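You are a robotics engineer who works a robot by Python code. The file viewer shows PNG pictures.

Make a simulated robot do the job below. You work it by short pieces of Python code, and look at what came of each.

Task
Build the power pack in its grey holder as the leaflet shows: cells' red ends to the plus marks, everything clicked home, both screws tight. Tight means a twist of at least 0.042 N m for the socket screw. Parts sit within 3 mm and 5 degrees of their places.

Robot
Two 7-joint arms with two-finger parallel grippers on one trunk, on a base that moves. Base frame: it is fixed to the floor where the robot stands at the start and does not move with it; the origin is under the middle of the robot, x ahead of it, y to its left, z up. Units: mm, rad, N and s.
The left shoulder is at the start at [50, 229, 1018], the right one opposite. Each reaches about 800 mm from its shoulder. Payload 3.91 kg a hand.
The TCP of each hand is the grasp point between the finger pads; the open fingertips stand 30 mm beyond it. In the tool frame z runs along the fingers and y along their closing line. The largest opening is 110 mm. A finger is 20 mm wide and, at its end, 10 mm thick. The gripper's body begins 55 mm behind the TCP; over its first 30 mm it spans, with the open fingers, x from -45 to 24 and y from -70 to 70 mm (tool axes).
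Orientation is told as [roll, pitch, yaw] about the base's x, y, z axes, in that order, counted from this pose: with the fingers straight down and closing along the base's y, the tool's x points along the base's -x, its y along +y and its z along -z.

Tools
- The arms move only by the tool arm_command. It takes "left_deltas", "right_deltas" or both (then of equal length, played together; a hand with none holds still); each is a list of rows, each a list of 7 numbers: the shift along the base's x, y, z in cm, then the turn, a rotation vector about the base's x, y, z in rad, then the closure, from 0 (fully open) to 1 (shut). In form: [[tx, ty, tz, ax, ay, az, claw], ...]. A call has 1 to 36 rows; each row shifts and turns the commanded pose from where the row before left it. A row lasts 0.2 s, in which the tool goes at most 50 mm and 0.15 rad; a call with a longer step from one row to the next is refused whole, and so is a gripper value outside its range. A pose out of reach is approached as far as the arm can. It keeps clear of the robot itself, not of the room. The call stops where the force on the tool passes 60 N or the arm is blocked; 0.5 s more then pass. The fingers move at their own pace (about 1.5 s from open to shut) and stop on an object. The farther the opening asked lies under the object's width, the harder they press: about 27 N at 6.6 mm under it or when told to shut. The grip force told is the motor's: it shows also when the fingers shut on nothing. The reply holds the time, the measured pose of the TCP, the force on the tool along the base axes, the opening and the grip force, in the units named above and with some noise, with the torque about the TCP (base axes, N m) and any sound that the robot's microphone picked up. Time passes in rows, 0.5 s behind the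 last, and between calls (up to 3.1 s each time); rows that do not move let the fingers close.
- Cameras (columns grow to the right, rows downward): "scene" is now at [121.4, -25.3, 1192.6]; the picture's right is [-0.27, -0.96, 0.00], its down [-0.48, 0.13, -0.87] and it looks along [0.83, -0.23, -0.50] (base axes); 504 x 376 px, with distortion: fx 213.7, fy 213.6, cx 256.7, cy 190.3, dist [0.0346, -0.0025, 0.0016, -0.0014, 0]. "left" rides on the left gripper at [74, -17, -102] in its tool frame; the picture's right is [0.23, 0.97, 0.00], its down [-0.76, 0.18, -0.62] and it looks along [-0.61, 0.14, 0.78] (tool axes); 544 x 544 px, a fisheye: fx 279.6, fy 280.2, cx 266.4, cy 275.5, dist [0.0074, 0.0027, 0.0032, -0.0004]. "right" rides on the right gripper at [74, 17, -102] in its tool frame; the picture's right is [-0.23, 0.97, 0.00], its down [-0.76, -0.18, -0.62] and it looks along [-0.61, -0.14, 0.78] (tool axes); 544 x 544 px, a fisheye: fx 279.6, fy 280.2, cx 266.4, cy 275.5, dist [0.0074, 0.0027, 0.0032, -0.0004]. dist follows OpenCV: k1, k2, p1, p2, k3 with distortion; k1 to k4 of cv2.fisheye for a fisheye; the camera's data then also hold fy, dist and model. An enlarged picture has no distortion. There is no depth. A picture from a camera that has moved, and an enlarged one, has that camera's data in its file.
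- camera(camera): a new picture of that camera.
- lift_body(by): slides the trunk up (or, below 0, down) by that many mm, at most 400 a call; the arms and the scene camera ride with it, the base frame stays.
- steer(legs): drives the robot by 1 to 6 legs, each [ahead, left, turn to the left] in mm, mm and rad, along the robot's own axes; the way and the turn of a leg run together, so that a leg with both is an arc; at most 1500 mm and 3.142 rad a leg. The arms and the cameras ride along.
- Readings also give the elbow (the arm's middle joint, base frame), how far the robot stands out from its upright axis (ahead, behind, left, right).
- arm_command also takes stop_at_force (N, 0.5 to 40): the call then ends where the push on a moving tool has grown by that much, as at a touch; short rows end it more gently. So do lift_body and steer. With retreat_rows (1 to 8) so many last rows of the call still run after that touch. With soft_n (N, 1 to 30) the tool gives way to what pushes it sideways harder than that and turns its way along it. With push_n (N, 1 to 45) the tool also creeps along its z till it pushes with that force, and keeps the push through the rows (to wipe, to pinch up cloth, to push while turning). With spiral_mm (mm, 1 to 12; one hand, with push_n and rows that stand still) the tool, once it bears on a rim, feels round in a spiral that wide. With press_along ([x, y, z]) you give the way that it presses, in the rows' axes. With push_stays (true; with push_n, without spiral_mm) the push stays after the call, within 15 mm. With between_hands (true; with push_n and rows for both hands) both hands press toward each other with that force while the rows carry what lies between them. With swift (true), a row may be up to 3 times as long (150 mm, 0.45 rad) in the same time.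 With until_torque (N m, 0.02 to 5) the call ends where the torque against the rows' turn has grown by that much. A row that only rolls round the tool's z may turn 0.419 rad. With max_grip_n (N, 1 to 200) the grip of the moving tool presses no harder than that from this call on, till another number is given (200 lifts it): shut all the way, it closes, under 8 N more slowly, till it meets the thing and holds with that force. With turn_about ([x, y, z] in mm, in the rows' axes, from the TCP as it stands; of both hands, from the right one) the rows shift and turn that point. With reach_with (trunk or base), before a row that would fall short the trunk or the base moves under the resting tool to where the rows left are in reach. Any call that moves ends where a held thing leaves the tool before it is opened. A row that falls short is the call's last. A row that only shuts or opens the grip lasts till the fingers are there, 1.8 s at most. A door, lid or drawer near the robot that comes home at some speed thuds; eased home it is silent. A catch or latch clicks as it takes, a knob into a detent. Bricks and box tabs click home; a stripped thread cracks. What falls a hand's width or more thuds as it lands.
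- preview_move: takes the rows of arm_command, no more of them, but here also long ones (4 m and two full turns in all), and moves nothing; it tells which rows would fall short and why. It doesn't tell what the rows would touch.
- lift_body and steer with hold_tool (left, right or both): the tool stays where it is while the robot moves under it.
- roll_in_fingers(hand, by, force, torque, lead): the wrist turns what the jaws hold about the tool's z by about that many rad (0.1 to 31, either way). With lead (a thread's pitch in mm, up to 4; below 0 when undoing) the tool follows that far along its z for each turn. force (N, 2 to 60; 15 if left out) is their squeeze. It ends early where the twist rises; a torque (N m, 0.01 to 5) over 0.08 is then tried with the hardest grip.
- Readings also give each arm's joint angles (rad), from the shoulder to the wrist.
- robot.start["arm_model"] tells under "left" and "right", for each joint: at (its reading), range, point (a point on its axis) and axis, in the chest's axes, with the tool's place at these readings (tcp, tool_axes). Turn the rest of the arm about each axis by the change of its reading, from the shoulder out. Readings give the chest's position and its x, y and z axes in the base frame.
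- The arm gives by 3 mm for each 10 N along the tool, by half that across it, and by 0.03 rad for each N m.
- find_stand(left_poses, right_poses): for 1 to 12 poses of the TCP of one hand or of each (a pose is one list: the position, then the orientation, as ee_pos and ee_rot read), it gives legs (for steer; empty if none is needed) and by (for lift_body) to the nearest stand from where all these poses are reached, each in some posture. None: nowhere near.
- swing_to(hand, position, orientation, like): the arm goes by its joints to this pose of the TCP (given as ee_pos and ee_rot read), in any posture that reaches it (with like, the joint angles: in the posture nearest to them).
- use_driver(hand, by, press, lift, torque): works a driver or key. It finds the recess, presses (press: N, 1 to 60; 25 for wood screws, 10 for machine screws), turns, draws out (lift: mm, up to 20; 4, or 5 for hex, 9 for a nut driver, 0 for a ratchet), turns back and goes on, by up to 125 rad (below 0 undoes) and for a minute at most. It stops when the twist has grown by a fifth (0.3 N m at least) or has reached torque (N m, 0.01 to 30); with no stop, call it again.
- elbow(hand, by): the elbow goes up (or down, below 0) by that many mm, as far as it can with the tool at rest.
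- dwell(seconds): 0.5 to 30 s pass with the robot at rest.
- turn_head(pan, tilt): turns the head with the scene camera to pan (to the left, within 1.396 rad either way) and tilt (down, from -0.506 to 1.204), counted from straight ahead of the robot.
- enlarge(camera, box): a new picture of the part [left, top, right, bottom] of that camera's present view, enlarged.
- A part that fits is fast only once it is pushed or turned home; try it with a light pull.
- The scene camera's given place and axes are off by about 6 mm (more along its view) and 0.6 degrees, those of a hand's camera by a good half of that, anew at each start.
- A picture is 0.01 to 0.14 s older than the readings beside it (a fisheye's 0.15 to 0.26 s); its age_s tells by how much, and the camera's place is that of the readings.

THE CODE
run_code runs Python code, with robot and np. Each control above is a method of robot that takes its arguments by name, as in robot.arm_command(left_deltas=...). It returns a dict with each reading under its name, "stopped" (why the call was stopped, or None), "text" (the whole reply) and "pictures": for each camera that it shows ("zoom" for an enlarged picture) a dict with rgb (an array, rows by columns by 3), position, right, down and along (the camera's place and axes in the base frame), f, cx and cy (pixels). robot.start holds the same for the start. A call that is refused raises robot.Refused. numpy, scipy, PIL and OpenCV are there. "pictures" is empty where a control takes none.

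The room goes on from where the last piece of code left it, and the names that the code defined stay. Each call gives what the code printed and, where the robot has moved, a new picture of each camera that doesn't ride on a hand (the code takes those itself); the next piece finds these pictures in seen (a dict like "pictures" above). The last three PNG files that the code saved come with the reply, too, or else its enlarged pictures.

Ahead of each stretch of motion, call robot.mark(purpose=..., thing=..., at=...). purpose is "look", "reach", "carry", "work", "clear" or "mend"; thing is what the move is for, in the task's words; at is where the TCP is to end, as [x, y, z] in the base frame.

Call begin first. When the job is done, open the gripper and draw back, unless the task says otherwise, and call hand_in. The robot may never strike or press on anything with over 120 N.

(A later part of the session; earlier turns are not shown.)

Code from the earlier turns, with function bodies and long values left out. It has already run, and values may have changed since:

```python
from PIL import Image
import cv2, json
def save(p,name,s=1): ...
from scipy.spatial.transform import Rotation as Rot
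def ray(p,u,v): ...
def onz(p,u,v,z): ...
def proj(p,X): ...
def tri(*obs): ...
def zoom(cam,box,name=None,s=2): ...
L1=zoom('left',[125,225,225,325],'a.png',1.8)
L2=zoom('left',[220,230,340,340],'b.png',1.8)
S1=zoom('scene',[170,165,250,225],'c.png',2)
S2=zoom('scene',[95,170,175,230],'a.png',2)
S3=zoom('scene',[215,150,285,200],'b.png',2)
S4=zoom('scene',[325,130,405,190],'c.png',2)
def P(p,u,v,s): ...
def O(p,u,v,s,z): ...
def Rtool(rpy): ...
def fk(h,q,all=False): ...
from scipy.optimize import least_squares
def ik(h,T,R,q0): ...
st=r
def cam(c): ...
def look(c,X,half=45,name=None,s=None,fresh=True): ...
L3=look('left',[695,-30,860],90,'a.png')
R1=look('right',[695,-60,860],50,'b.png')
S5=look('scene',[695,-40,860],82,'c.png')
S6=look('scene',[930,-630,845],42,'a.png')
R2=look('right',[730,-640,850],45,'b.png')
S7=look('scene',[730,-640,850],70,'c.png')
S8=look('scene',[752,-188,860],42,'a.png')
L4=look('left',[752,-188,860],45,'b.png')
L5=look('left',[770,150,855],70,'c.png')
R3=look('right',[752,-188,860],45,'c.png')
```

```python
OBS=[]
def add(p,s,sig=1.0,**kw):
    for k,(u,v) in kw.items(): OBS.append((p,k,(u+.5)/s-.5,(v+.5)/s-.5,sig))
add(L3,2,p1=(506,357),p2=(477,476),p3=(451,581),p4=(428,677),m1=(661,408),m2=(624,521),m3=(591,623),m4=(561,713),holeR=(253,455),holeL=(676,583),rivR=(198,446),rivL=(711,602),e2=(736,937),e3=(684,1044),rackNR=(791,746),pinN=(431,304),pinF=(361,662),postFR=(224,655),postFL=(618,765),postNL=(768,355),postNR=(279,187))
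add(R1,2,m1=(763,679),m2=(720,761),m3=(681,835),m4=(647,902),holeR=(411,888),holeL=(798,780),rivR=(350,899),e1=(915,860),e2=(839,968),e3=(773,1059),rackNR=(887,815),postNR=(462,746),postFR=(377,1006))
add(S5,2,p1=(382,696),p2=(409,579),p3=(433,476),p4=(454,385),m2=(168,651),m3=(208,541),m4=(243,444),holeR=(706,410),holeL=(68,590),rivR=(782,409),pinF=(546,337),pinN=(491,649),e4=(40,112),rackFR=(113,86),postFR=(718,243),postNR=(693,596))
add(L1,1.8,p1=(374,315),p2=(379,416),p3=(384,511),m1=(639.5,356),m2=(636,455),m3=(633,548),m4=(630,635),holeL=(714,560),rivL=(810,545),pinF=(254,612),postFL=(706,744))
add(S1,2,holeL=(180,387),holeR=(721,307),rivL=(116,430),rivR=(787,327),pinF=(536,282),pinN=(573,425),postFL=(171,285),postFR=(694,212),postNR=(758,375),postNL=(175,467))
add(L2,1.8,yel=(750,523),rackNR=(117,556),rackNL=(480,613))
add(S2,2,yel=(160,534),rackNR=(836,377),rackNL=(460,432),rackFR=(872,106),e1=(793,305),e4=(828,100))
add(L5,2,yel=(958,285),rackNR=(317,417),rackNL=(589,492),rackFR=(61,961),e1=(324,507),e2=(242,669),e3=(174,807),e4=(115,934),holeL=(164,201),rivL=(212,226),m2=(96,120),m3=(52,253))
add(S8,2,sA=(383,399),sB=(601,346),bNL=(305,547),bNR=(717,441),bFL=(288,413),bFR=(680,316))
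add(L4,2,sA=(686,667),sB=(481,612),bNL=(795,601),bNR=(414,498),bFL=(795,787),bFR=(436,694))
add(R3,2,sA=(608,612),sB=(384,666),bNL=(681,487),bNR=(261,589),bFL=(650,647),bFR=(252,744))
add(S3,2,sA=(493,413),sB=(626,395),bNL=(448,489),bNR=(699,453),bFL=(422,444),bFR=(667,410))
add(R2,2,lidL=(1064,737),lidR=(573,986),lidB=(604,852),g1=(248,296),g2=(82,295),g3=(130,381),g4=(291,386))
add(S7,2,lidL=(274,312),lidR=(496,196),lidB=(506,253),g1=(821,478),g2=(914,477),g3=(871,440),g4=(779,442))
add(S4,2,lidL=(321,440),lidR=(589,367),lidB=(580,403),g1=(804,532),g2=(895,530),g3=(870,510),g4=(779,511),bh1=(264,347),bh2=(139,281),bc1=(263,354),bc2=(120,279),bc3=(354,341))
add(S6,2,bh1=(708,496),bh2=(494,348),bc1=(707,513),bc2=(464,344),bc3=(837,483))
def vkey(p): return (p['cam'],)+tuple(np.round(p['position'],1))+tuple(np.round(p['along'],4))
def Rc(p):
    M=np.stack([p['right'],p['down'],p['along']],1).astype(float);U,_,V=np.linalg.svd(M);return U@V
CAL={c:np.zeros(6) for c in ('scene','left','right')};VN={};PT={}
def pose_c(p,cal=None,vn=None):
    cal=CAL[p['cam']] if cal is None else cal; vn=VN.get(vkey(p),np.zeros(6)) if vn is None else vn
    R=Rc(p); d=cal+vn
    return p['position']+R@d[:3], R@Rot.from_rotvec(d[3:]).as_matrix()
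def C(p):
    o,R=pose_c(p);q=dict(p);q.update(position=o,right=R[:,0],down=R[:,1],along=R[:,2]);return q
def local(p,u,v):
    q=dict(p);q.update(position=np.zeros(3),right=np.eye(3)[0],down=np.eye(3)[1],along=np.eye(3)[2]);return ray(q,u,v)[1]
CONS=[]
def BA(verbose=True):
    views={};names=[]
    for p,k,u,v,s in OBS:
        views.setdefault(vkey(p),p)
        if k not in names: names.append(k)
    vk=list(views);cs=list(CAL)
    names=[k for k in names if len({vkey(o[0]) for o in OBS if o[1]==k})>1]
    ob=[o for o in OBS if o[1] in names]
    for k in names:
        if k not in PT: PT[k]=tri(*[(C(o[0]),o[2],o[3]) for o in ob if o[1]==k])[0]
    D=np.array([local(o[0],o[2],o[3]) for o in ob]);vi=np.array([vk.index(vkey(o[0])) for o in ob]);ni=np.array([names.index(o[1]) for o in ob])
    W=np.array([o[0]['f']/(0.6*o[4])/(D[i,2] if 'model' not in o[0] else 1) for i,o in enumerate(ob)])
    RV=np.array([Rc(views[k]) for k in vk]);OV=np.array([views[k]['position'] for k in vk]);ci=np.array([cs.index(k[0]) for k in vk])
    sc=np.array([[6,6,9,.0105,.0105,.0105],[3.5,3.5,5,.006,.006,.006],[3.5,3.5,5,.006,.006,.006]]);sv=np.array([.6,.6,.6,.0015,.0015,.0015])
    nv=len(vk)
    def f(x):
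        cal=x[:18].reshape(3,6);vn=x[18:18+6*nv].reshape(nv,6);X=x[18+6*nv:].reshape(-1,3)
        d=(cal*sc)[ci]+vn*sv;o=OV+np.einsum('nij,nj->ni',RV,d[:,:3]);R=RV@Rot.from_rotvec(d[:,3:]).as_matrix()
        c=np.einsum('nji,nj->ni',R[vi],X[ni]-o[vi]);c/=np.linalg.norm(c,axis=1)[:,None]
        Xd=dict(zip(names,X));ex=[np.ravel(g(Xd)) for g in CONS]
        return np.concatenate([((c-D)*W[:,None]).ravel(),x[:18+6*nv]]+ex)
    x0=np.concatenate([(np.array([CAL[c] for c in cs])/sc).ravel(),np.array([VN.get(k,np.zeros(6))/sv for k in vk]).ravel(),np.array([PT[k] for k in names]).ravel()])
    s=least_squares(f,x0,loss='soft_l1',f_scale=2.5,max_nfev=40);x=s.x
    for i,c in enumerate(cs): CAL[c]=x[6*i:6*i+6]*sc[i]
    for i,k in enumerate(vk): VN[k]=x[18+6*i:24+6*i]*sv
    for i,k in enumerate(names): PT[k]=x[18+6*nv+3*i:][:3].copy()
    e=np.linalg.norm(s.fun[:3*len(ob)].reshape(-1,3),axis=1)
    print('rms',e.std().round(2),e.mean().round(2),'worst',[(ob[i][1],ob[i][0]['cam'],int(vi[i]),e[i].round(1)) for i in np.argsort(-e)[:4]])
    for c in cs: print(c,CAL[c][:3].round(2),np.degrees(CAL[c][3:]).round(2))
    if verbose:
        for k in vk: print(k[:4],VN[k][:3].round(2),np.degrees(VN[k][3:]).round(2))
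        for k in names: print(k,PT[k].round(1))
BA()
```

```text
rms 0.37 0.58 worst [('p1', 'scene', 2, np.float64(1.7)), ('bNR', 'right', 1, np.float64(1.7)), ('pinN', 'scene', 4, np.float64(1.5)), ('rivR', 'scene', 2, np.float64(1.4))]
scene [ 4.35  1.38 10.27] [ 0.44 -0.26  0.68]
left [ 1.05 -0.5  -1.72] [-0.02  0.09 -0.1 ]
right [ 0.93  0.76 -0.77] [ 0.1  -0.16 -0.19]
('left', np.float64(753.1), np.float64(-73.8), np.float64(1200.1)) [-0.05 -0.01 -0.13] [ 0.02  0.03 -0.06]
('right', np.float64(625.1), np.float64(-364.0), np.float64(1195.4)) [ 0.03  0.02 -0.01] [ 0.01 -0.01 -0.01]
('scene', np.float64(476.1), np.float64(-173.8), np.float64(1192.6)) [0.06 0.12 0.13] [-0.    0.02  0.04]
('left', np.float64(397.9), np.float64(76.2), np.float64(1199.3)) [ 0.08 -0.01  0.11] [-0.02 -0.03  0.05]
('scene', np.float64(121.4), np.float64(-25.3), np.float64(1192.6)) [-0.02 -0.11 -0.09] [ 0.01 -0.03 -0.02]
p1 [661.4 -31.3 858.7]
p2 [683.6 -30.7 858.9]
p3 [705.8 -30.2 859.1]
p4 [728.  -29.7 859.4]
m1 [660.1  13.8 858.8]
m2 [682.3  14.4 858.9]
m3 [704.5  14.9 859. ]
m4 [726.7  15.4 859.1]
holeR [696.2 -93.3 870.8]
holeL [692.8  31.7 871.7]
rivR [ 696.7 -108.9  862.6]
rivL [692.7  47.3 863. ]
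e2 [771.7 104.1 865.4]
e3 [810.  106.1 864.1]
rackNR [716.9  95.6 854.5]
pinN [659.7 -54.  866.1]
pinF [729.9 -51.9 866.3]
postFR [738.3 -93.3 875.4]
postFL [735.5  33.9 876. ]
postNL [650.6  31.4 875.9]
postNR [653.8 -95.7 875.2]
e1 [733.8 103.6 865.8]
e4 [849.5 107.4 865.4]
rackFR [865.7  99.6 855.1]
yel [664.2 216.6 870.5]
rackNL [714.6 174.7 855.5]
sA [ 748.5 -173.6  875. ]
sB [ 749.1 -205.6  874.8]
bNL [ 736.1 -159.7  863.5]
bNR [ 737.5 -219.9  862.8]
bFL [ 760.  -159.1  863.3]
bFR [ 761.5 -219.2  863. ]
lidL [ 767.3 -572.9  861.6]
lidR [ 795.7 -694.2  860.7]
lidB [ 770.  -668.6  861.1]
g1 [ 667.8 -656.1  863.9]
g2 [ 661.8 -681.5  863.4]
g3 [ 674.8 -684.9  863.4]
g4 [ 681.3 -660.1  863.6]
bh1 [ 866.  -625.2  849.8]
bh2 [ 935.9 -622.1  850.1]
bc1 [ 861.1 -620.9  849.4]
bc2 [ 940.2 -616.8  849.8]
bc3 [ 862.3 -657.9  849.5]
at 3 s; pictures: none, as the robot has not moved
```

```python
from scipy.interpolate import PchipInterpolator
CMD={'left':dict(p=np.array([826.2,-56.7,1098.3]),rpy=np.array([0,0,-0.003]),w=110.),'right':dict(p=np.array([700.9,-381.6,1094.3]),rpy=np.array([0,0,-0.003]),w=110.)}
LOG=[]
def rows_for(h,wps,step=38,rstep=0.14,hold=0,nmin=1):
    # wps: (pos, yaw or rpy or None, width or None); smooth path through them
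    c=CMD[h];K=[np.r_[c['p'],c['rpy'],c['w']]]
    for p,y,w in wps:
        k=K[-1].copy()
        if p is not None:k[:3]=p
        if y is not None:
            if np.ndim(y)==0:k[5]=y
            else:k[3:6]=y
        if w is not None:k[6]=w
        K.append(k)
    K=np.array(K);d=np.diff(K,axis=0)
    seg=np.maximum(np.maximum(np.linalg.norm(d[:,:3],axis=1)/step,np.linalg.norm(d[:,3:6],axis=1)/rstep),1e-3)
    s=np.r_[0,np.cumsum(seg)];f=PchipInterpolator(s,K);n=max(nmin,int(np.ceil(s[-1])))
    while True:
        v=np.minimum(1,np.minimum(np.arange(1,n+1),np.arange(n,0,-1))/3.);t=np.r_[0,np.cumsum(v)]/v.sum()*s[-1]
        Q=f(t);R=Rot.from_euler('xyz',Q[:,3:6]);dr=(R[1:]*R[:-1].inv()).as_rotvec();dp=np.diff(Q[:,:3],axis=0)
        if np.linalg.norm(dp,axis=1).max()<=min(49,step*1.25) and np.linalg.norm(dr,axis=1).max()<=0.149: break
        n+=1
    rows=np.c_[dp/10,dr,np.clip(1-Q[1:,6]/110,0,1)].tolist()
    rows+=[[0]*6+[rows[-1][6]]]*hold
    return rows,K[-1]
def rep(r,hs):
    global st
    st=r;LOG.append(r)
    for h in hs:
        T,R=fk(h,r[h+'_joint angles']);A=np.array(r['chest axes']).T
        print(h,'cmd',CMD[h]['p'].round(1),'pos',r[h+'_ee_pos'],'fk',(A@T+r['chest position']).round(1),'rot',r[h+'_ee_rot'],'F',r[h+'_ft_force'],'T',r[h+'_wrist_torque'],'w',r[h+'_grip_width'],'g',r[h+'_grasp_force'],'q',r[h+'_joint angles'])
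    skip=('time_s','left_','right_','trunk travel','robot x','stands out','chest','head pan')
    print('t',r['time_s'],'chest',r['chest position'],'stopped:',r['stopped'],'|',' / '.join(l for l in r['text'].split('\n') if not l.startswith(skip) or 'mean' in l))
def go(h,wps,step=38,rstep=0.14,hold=0,nmin=1,**kw):
    rows,k=rows_for(h,wps,step,rstep,hold,nmin)
    r=robot.arm_command(**{h+'_deltas':rows},**kw)
    CMD[h].update(p=k[:3].copy(),rpy=k[3:6].copy(),w=k[6])
    if r['stopped']: CMD[h]['p']=np.array(r[h+'_ee_pos'],float)
    rep(r,[h]);return r
def prev(h,wps,**kw):
    rows,k=rows_for(h,wps,**kw);print(len(rows),robot.preview_move(**{h+'_deltas':rows})['text'])
robot.mark(purpose='look',thing='cells and grey holder',at=[826,-57,1098])
r=robot.turn_head(pan=0.5,tilt=0.8);rep(r,['left','right'])
YAW=0.027
w=[([732.8,136.9,950],YAW,84)]
prev('left',w)
S9=look('scene',[693,-8,865],42,'a.png');S10=look('scene',[780,140,865],50,'b.png')
robot.mark(purpose='reach',thing='cell 1',at=[732.8,136.9,899])
go('left',w)
save(cam('left'),'c.png',1.7)
```

```text
left cmd [ 826.2  -56.7 1098.3] pos [826.3, -56.7, 1097.6] fk [ 827.6  -56.6 1099.3] rot [0.001, -0.002, -0.002] F [0.1, -0.6, 0.2] T [0.01, 0.01, 0.01] w 110.1 g 0.0 q [2.037, 0.339, -1.391, 1.244, -1.229, 2.011, -2.119]
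right cmd [ 700.9 -381.6 1094.3] pos [701.2, -381.8, 1094.4] fk [ 701.  -383.3 1094.2] rot [0.0, -0.001, -0.004] F [-0.4, 0.5, 0.7] T [-0.01, 0.02, -0.02] w 110.2 g 0.1 q [2.241, 0.915, -1.491, 1.854, -0.96, 2.011, -2.044]
t 4.2 chest [356.0, -149.4, 1017.7] stopped: None | 
8 every row is in reach
left cmd [732.8 136.9 950. ] pos [732.5, 138.2, 952.0] fk [733.9 136.4 952.3] rot [0.002, -0.001, 0.025] F [0.2, 0.0, -0.5] T [0.01, 0.03, 0.02] w 85.4 g 0.0 q [2.042, 1.155, -1.696, 2.037, -1.265, 1.758, -2.218]
t 6.2 chest [356.1, -149.5, 1017.6] stopped: None | left joints allow a turn about the tool's z of: [0.698, -5.236]
at 6 s; pictures: scene, a.png, b.png, c.png
```

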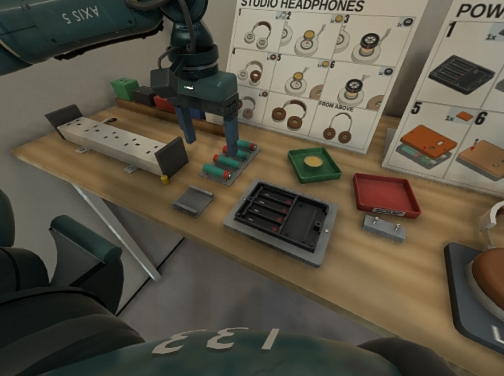

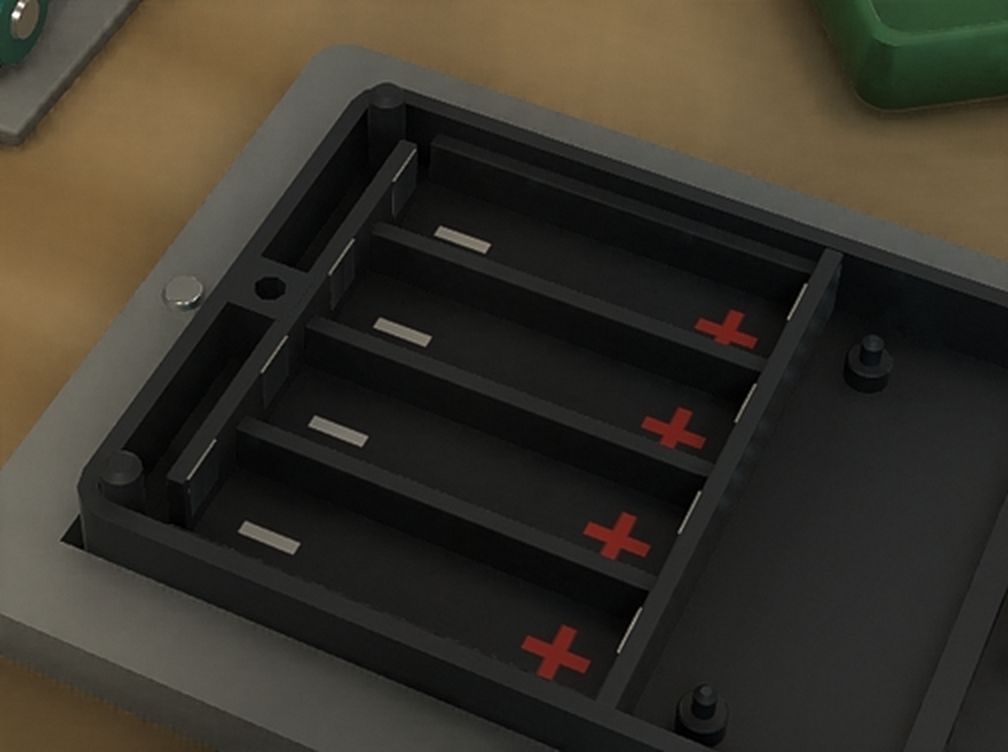

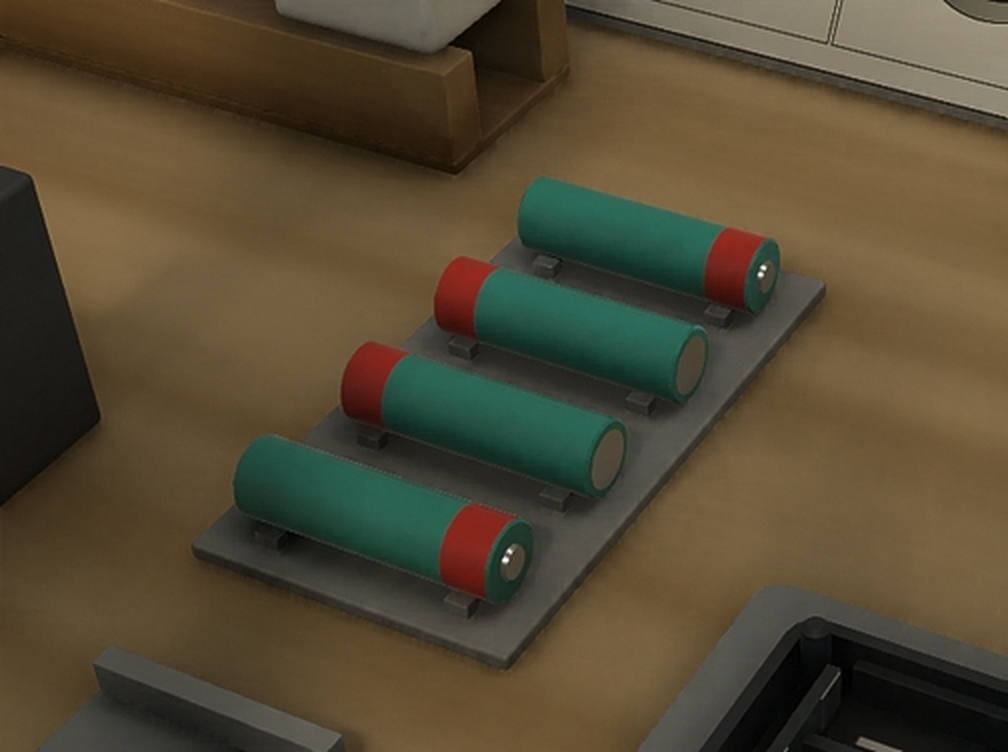

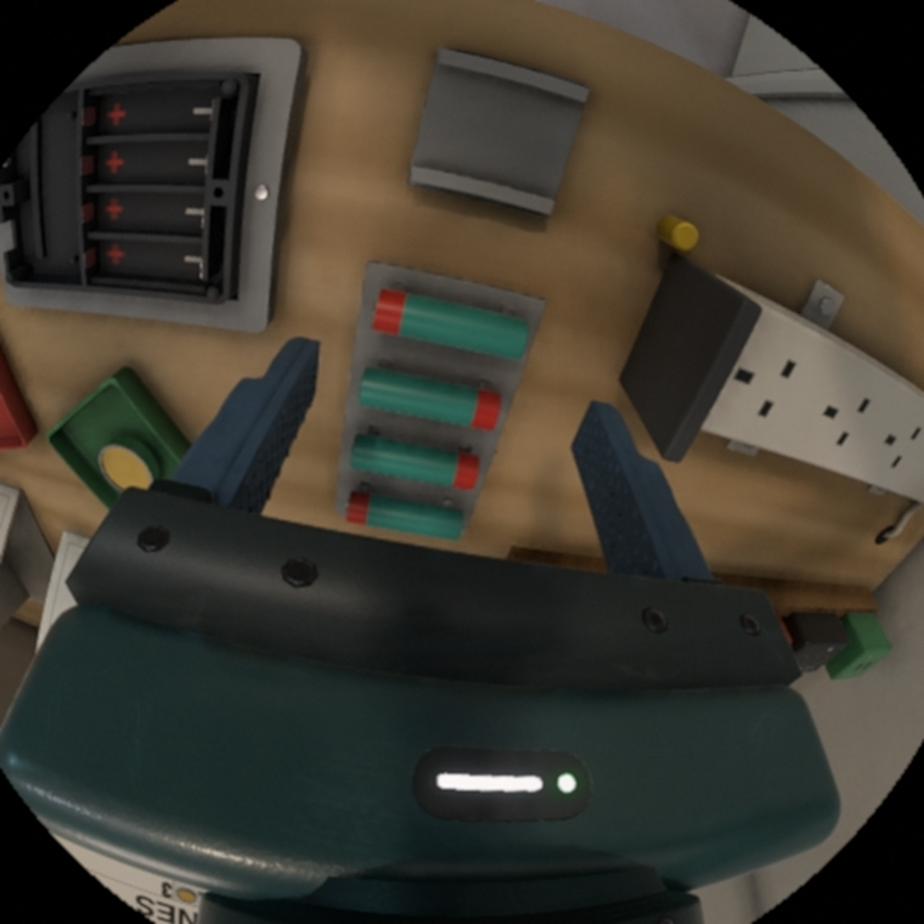

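```python
def bright(p,name,s=2,g=0.6):
    q=dict(p);q['rgb']=(255*(p['rgb']/255.)**g).astype(np.uint8);save(q,name,s)
L6=look('left',[693,-2,865],75);bright(L6,'a.png');L7=look('left',[760,137,865],110,'b.png');S11=look('scene',[733,137,905],50,'c.png')
print({k:v for k,v in L7.items() if k!='rgb'});print(st['text'])
```

```text
{'position': array([ 660. ,  117.6, 1052.7]), 'right': array([-0.25 ,  0.968,  0.   ]), 'down': array([0.756, 0.195, 0.625]), 'along': array([ 0.605,  0.157, -0.781]), 'f': 580.3, 'cx': 295.2, 'cy': 402.6, 'age_s': 0.23, 'cam': 'left'}
time_s: 6.2
left_ee_pos: [732.5, 138.2, 952.0]
left_ee_rot: [0.002, -0.001, 0.025]
left_ft_force: [0.2, 0.0, -0.5]
left_wrist_torque: [0.01, 0.03, 0.02]
left_grip_width: 85.4
left_grasp_force: 0.0
left_joint angles: [2.042, 1.155, -1.696, 2.037, -1.265, 1.758, -2.218]
left_elbow: [534.0, 355.8, 1080.8]
right_ee_pos: [701.3, -381.9, 1094.4]
right_ee_rot: [0.0, -0.001, -0.004]
right_ft_force: [0.2, -0.5, 0.6]
right_wrist_torque: [0.01, 0.02, 0.01]
right_grip_width: 110.2
right_grasp_force: 0.1
right_joint angles: [2.241, 0.915, -1.491, 1.854, -0.96, 2.011, -2.044]
right_elbow: [563.6, -610.7, 1143.3]
left joints allow a turn about the tool's z of: [0.698, -5.236]
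trunk travel left (down, up): [-238.0, 265.0]
robot x, y, heading: [354.9, -149.4, -0.005]
stands out: [425.0, 295.0, 569.0, 526.0]
chest position: [356.1, -149.5, 1017.6]
chest axes: [[1.0, -0.0028, -0.0001], [0.0028, 1.0, 0.0001], [0.0001, -0.0001, 1.0]]
head pan, tilt: [0.501, 0.799]
at 6 s; pictures: a.png, b.png, c.png
```

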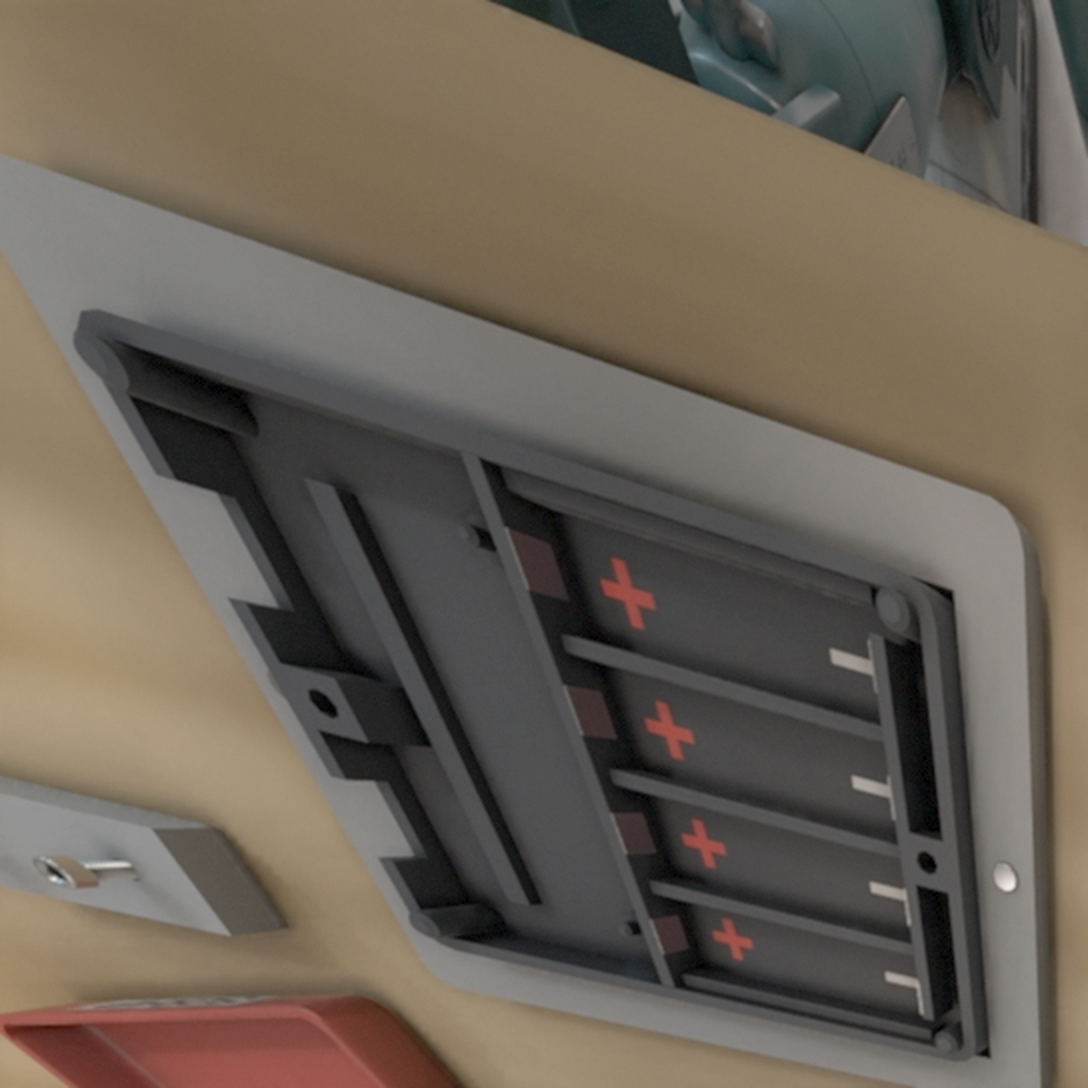

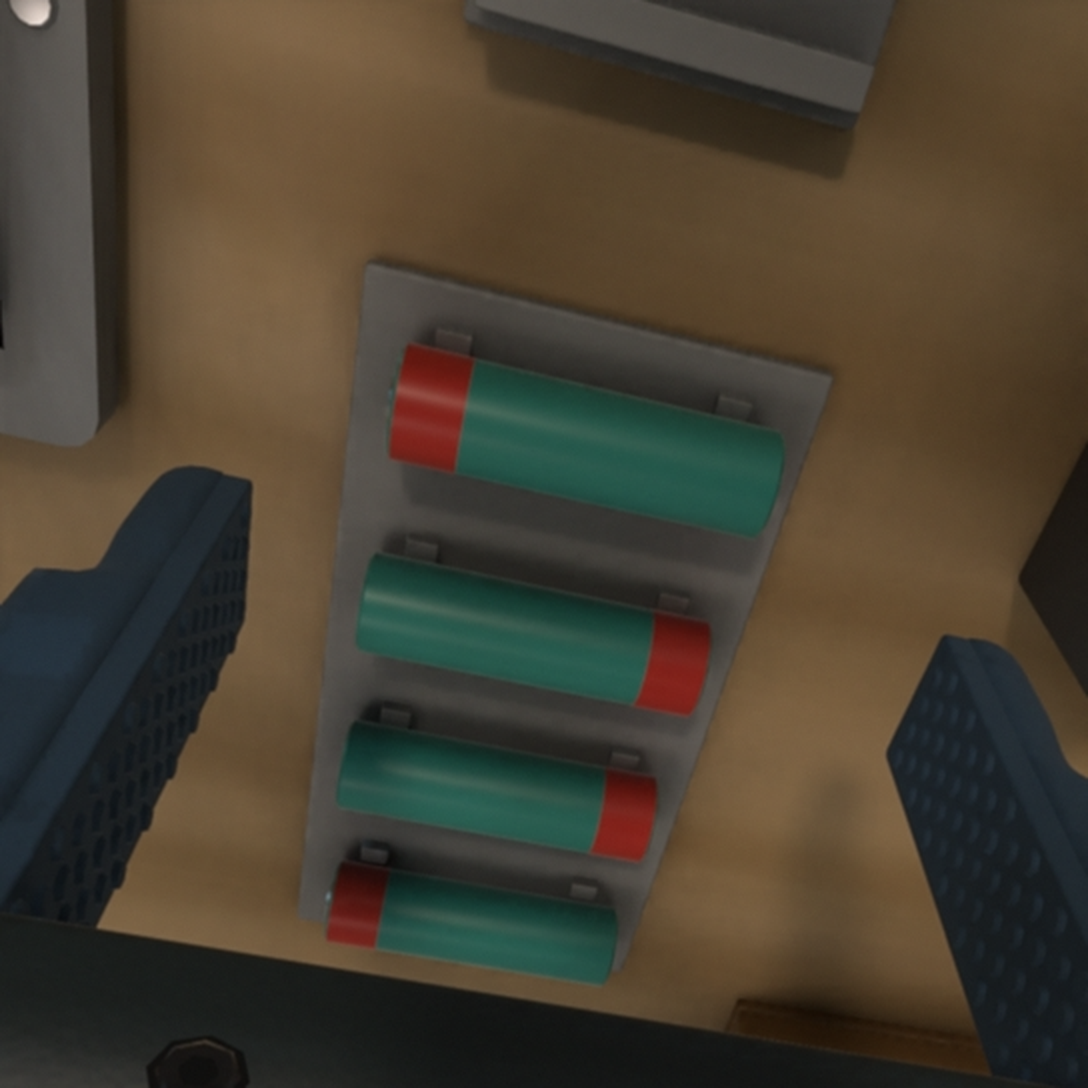

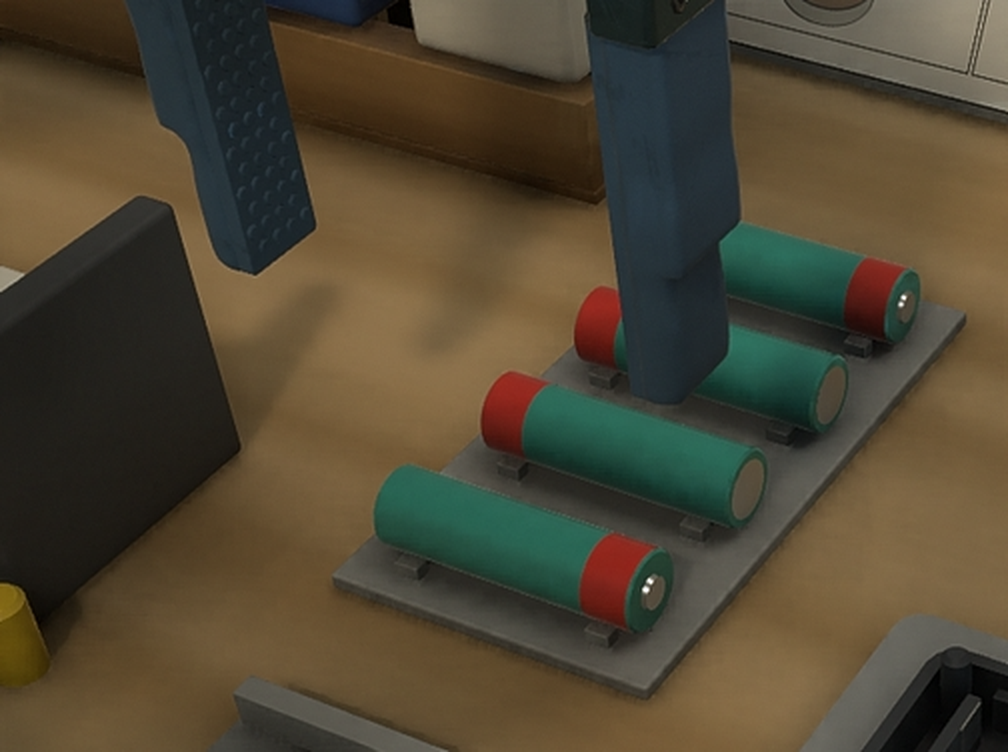

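```python
add(L6,2,1.3,p1=(628,593),p2=(669,730),p3=(704,843),p4=(733,938),holeR=(323,703),holeL=(927,861),rivL=(1006,877),postNL=(890,606),postFL=(944,1043),sA=(50,871),bNL=(150,828),bFL=(233,936),cp1a=(507,527),cp1b=(529,591),cp4a=(649,918),cp4b=(662,952),cm1a=(868,639),cm1b=(876,693),cm4b=(922,1013))
add(S9,2,p1=(556,652),p2=(617,535),p3=(674,428),m1=(269,538),m2=(338,431),m3=(402,332),m4=(462,239),holeL=(270,289),rivL=(183,291),postNL=(120,463),postFL=(385,92),pinF=(873,341),pinN=(705,692),cp1a=(619,651),cp1b=(642,608),cp4a=(789,319),cp4b=(807,284),cm1a=(187,480),cm1b=(215,440),cm4b=(416,149))
add(S10,2,e1=(514,564),e2=(607,458),e3=(690,365),e4=(767,276),rackNR=(507,661),rackNL=(191,546),rackFR=(826,283))
add(L7,2,rackNR=(368,265),rackNL=(832,378),rackFR=(300,918),rivL=(31,7),fLn=(947,636),fLf=(887,753))
add(S11,2,fLn=(255,274),fLf=(316,228))
def same(keys,ax=2,w=8):
    return lambda X:(lambda v:(v-v.mean())*w)(np.array([X[k][ax] for k in keys if k in X]))
CONS[:]=[same('p1 p2 p3 p4 m1 m2 m3 m4'.split()),same(['holeL','holeR']),same(['rivL','rivR']),same('postNL postNR postFL postFR'.split()),same('e1 e2 e3 e4'.split(),w=4),same('rackNR rackNL rackFR'.split()),same('bNL bNR bFL bFR'.split()),same('lidL lidR lidB'.split()),same('g1 g2 g3 g4'.split()),same('bc1 bc2 bc3 bh1 bh2'.split())]
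BA()
```

```text
rms 0.47 0.69 worst [('rivL', 'left', 5, np.float64(3.0)), ('e1', 'scene', 4, np.float64(2.5)), ('pinN', 'left', 0, np.float64(2.0)), ('rackNL', 'scene', 6, np.float64(1.9))]
scene [ 5.42  0.79 12.09] [ 0.52 -0.16  0.38]
left [-1.37  1.04  0.12] [ 0.23 -0.05 -0.35]
right [-0.25  2.73 -0.41] [-0.01 -0.35 -0.44]
('left', np.float64(753.1), np.float64(-73.8), np.float64(1200.1)) [ 0.49 -0.35  0.07] [ 0.02  0.03 -0.03]
('right', np.float64(625.1), np.float64(-364.0), np.float64(1195.4)) [-0.01  0.08 -0.01] [-0.   -0.02 -0.02]
('scene', np.float64(476.1), np.float64(-173.8), np.float64(1192.6)) [ 0.04 -0.03 -0.02] [0.01 0.03 0.01]
('left', np.float64(397.9), np.float64(76.2), np.float64(1199.3)) [ 0.14 -0.36 -0.13] [ 0.01 -0.01  0.08]
('scene', np.float64(121.4), np.float64(-25.3), np.float64(1192.6)) [ 0.13  0.08 -0.09] [-0.03  0.   -0.04]
('left', np.float64(660.0), np.float64(117.6), np.float64(1052.7)) [-0.71  0.83  0.06] [-0.02 -0.02 -0.07]
('scene', np.float64(458.8), np.float64(-107.9), np.float64(1167.6)) [-0.19  0.11  0.2 ] [ 0.   -0.05  0.03]
('scene', np.float64(458.9), np.float64(-108.0), np.float64(1167.5)) [ 0.06 -0.15 -0.05] [0.03 0.01 0.01]
p1 [662.7 -34.6 857.5]
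p2 [685.1 -34.  857.6]
p3 [707.3 -33.4 857.6]
p4 [729.4 -32.7 857.6]
m1 [661.2  10.5 857.5]
m2 [683.5  11.2 857.5]
m3 [705.7  11.8 857.5]
m4 [727.9  12.4 857.5]
holeR [697.7 -96.4 870. ]
holeL [694.1  28.6 870.1]
rivR [ 698.3 -112.1  861.5]
rivL [694.1  44.2 861.5]
e2 [773.  101.2 863.4]
e3 [811.  102.3 863.3]
rackNR [718.   92.4 852.9]
pinN [661.2 -57.1 865.2]
pinF [731.3 -55.  865.1]
postFR [739.8 -96.4 874.6]
postFL [736.6  31.  874.6]
postNL [651.6  28.5 874.6]
postNR [655.2 -98.9 874.5]
e1 [734.9 100.5 863.4]
e4 [850.7 104.2 863.3]
rackFR [867.5  96.8 853. ]
yel [665.2 213.6 868.1]
rackNL [715.7 171.7 853.1]
sA [ 750.1 -176.7  874.7]
sB [ 750.8 -208.7  874.6]
bNL [ 737.8 -162.9  862.8]
bNR [ 739.1 -223.1  862.7]
bFL [ 761.7 -162.3  862.8]
bFR [ 763.2 -222.4  862.8]
lidL [ 769.6 -576.7  863.3]
lidR [ 798.2 -697.9  863.3]
lidB [ 772.6 -672.6  863.3]
g1 [ 670.1 -660.1  866. ]
g2 [ 664.  -685.3  866. ]
g3 [ 677.  -688.7  866. ]
g4 [ 683.6 -663.9  866. ]
bh1 [ 869.  -629.4  851.5]
bh2 [ 939.4 -626.6  851.5]
bc1 [ 863.4 -624.5  851.5]
bc2 [ 943.2 -620.8  851.5]
bc3 [ 865.2 -662.1  851.5]
cp1a [659.  -45.  869.4]
cp1b [667.2 -44.9 869.2]
cp4a [725.4 -43.2 869.7]
cp4b [733.5 -43.  869.6]
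cm1a [656.8  21.  869.5]
cm1b [665.1  21.2 869.4]
cm4b [731.8  23.  869.5]
fLn [723.7 178.7 923.3]
fLf [742.8 179.  923.1]
at 6 s; pictures: none, as the robot has not moved
```

```python
from scipy import ndimage as ndi
def cellmask(p):
    a=cv2.GaussianBlur(cv2.resize(p['rgb'],None,fx=2,fy=2,interpolation=cv2.INTER_CUBIC),(0,0),1).astype(float)+1
    r,g,b=a[...,0],a[...,1],a[...,2]
    teal=(g/r>1.32);red=(r/g>2.3)
    return cv2.morphologyEx((teal|red).astype(np.uint8),cv2.MORPH_CLOSE,np.ones((9,9),np.uint8))
def contour_at(p,mask,X):
    u,v=(proj(C(p),X)[0]+.5)*2-.5;lab,n=ndi.label(mask);l=lab[int(v),int(u)];assert l>0
    c=max(cv2.findContours((lab==l).astype(np.uint8),cv2.RETR_EXTERNAL,cv2.CHAIN_APPROX_NONE)[0],key=len)[:,0,:].astype(float)
    return ((c+.5)/2-.5)[::4]
def cylpts(c,ax,L,r,n=40):
    ax=np.array(ax,float);ax/=np.linalg.norm(ax);a=np.cross(ax,[1,0.01,0.02]);a/=np.linalg.norm(a);b=np.cross(ax,a);t=np.linspace(0,2*np.pi,n,endpoint=False)
    ring=r*(np.outer(np.cos(t),a)+np.outer(np.sin(t),b));return np.r_[c+ring+ax*L/2,c+ring-ax*L/2]
from scipy.spatial import ConvexHull
def hulld(q,X,pts):
    E=ConvexHull(proj(q,X)).equations;return (pts@E[:,:2].T+E[:,2]).max(1)
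def fitcell(ps_,c0,yaw0=YAW,L=None,r=None,tilt=False):
    cs=[contour_at(p,cellmask(p),c0) for p in ps_];qs=[C(p) for p in ps_]
    def f(x):
        X=cylpts(x[:3],[-np.sin(x[3]),np.cos(x[3]),x[6]],x[4],x[5])
        return np.r_[np.concatenate([hulld(q,X,c) for q,c in zip(qs,cs)]),0 if L is None else 300*(x[4]-L),0 if r is None else 900*(x[5]-r),x[6]*(10 if tilt else 5000)]
    s=least_squares(f,np.r_[c0,yaw0,L or 65,r or 9.1,0],loss='soft_l1',f_scale=.5,x_scale=[1,1,1,.03,1,1,.03]);return s.x,np.median(np.abs(s.fun))
CELL=[]
for i in range(4):
    c0=PT['e%d'%(i+1)]+33*np.array([-YAW,1,0]);x,e=fitcell([L7,S10,L5],c0);CELL.append(x);print(x,round(e,2))
o,R=pose_c(L7)
tipc=(PT['fLn']+PT['fLf'])/2-85.4/2*np.array([-0.025,1,0]);print(tipc, onz(*P(C(L7),252,481,2),923.2))
TIP={'left':R.T@(tipc-o)};print(TIP)
RT={'left':R.T@Rtool([0.0,0.0,0.025])}
def tip(h,p=None):
    if p is None: p=cam(h);p['cam']=h
    o,R=pose_c(p);return o+R@TIP[h]
print(tip('left'))
```

```text
[733.954 133.322 863.265   0.028  62.592   8.916  -0.   ] 0.56
[771.84  132.761 863.798   0.029  62.652   8.837  -0.   ] 0.31
[809.734 133.88  863.885   0.026  62.485   8.831  -0.   ] 0.37
[848.762 136.641 863.412   0.029  62.435   8.621   0.   ] 0.45
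[734.311 136.194 923.165] [725.563  90.773 923.2  ]
{'left': array([  1.805, -22.403, 148.903])}
[734.311 136.194 923.165]
at 6 s; pictures: none, as the robot has not moved
```

```python
o,R=pose_c(L7);TIP['left']=R.T@(np.array([734.3,135.0,923.2])-o)
OFF={'left':CMD['left']['p']-tip('left',L7)}   # cmd minus tip (map frame)
print(OFF)
g=np.array([737.3,132.9,867.5])
go('left',[(g+OFF['left'],YAW,76)],step=20)
L8=look('left',[734,133,866],120,'a.png');S12=look('scene',[733,133,868],42,'b.png');print(tip('left',L8))
```

```text
{'left': array([-1.5,  1.9, 26.8])}
left cmd [735.8 134.8 894.3] pos [735.3, 135.3, 895.3] fk [735.8 134.3 894.8] rot [0.004, -0.001, 0.023] F [-0.4, 0.1, 0.2] T [0.0, 0.03, 0.02] w 76.3 g 0.1 q [1.96, 1.176, -1.789, 2.093, -1.375, 1.623, -2.211]
t 7.5 chest [356.0, -149.4, 1017.8] stopped: None | left joints allow a turn about the tool's z of: [0.698, -5.236]
[733.568 134.492 866.82 ]
at 7 s; pictures: scene, a.png, b.png
```

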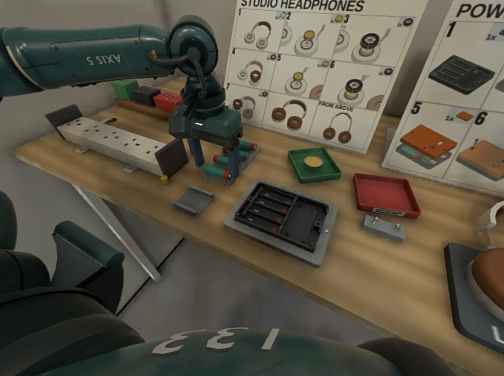

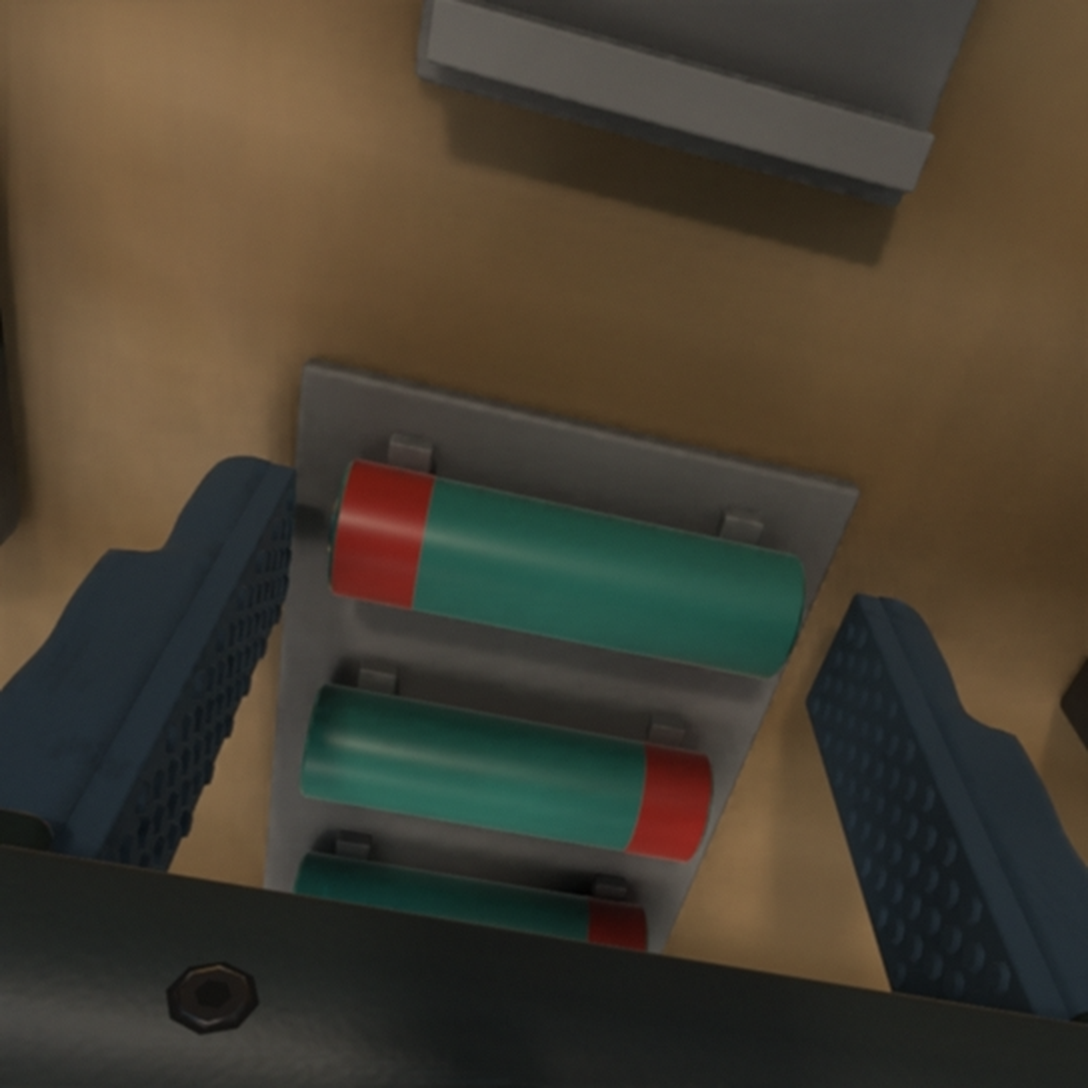

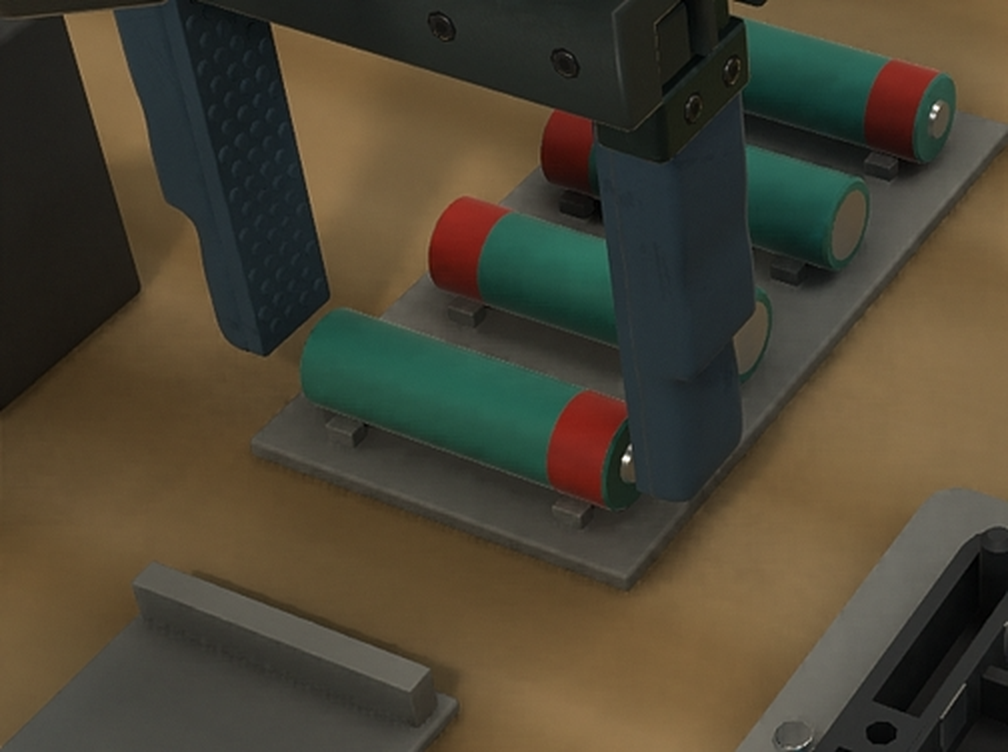

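```python
print({k:v for k,v in L8.items() if k!='rgb'})
add(L8,2,rackNR=(305,364),rackNL=(859,491),fLn2=(857,594),fLf2=(806,704),restFR=(418,72))
add(L7,2,restFR=(466,17))
add(L5,2,restFR=(442,237))
add(S12,2,fLn2=(266,356),fLf2=(330,301),rackNR=(626,581),rackNL=(250,443),restFR=(459,704))
BA(False)
print(PT['fLn2'],PT['fLf2'],PT['fLn'],PT['fLf'],tip('left',L8),tip('left',L7),VN[vkey(L8)],VN[vkey(L7)])
print(fitcell([L8,S10],CELL[0][:3]))
print(onz(*P(C(L8),297,470,2),PT['fLn2'][2]))
```

```text
{'position': array([660. , 116.4, 996.7]), 'right': array([-0.248,  0.969,  0.002]), 'down': array([0.756, 0.193, 0.626]), 'along': array([ 0.606,  0.157, -0.78 ]), 'f': 523.4, 'cx': 283.3, 'cy': 377.0, 'age_s': 0.229, 'cam': 'left'}
rms 0.47 0.71 worst [('rivL', 'left', 5, np.float64(3.2)), ('e1', 'scene', 4, np.float64(2.6)), ('pinN', 'left', 0, np.float64(2.1)), ('e1', 'scene', 6, np.float64(1.9))]
scene [ 5.09  0.78 12.45] [ 0.5  -0.18  0.36]
left [-1.45  1.2   0.98] [ 0.28 -0.02 -0.41]
right [ 0.28  2.62 -0.11] [ 0.   -0.32 -0.48]
[724.966 173.064 865.852] [745.575 174.713 863.702] [723.257 178.705 923.226] [742.343 178.99  923.02 ] [735.804 134.394 865.119] [734.108 135.146 922.771] [-0.574  0.499  1.816 -0.001 -0.    -0.001] [-0.485  0.454 -0.526 -0.    -0.001 -0.001]
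(array([733.603, 133.472, 863.354,   0.033,  62.795,   8.888,  -0.   ]), np.float64(0.5252024507777691))
[726.615  94.903 865.852]
at 7 s; pictures: none, as the robot has not moved
```

```python
def crops(items,name,half=22,k=12,g=0.7,cols=2):
    # items: (pic,u,v in 2x display px); tiles with ticks every 10 display px, centre marked
    T=[]
    for p,u,v in items:
        cu,cv=(u+.5)/2-.5,(v+.5)/2-.5;n=2*half*k
        M=np.array([[k,0,n/2-k*cu],[0,k,n/2-k*cv]],float)
        im=cv2.warpAffine((255*(p['rgb']/255.)**g).astype(np.uint8),M,(n,n),flags=cv2.INTER_CUBIC)
        cv2.circle(im,(n//2,n//2),2,(255,255,0),-1);cv2.rectangle(im,(0,0),(n-1,n-1),(255,255,255),1);T.append(im)
    while len(T)%cols:T.append(T[0]*0)
    Image.fromarray(np.vstack([np.hstack(T[i:i+cols]) for i in range(0,len(T),cols)])).save(name)
crops([(L8,857,594),(L8,297,470),(S12,266,356),(S12,641,494)],'a.png')
crops([(L8,806,704),(S12,330,301),(S11,255,274),(S11,634,396)],'b.png')
Lf=look('left',[732,173,866],45);bright(Lf,'c.png')
```

```text
at 7 s; pictures: a.png, b.png, c.png
```

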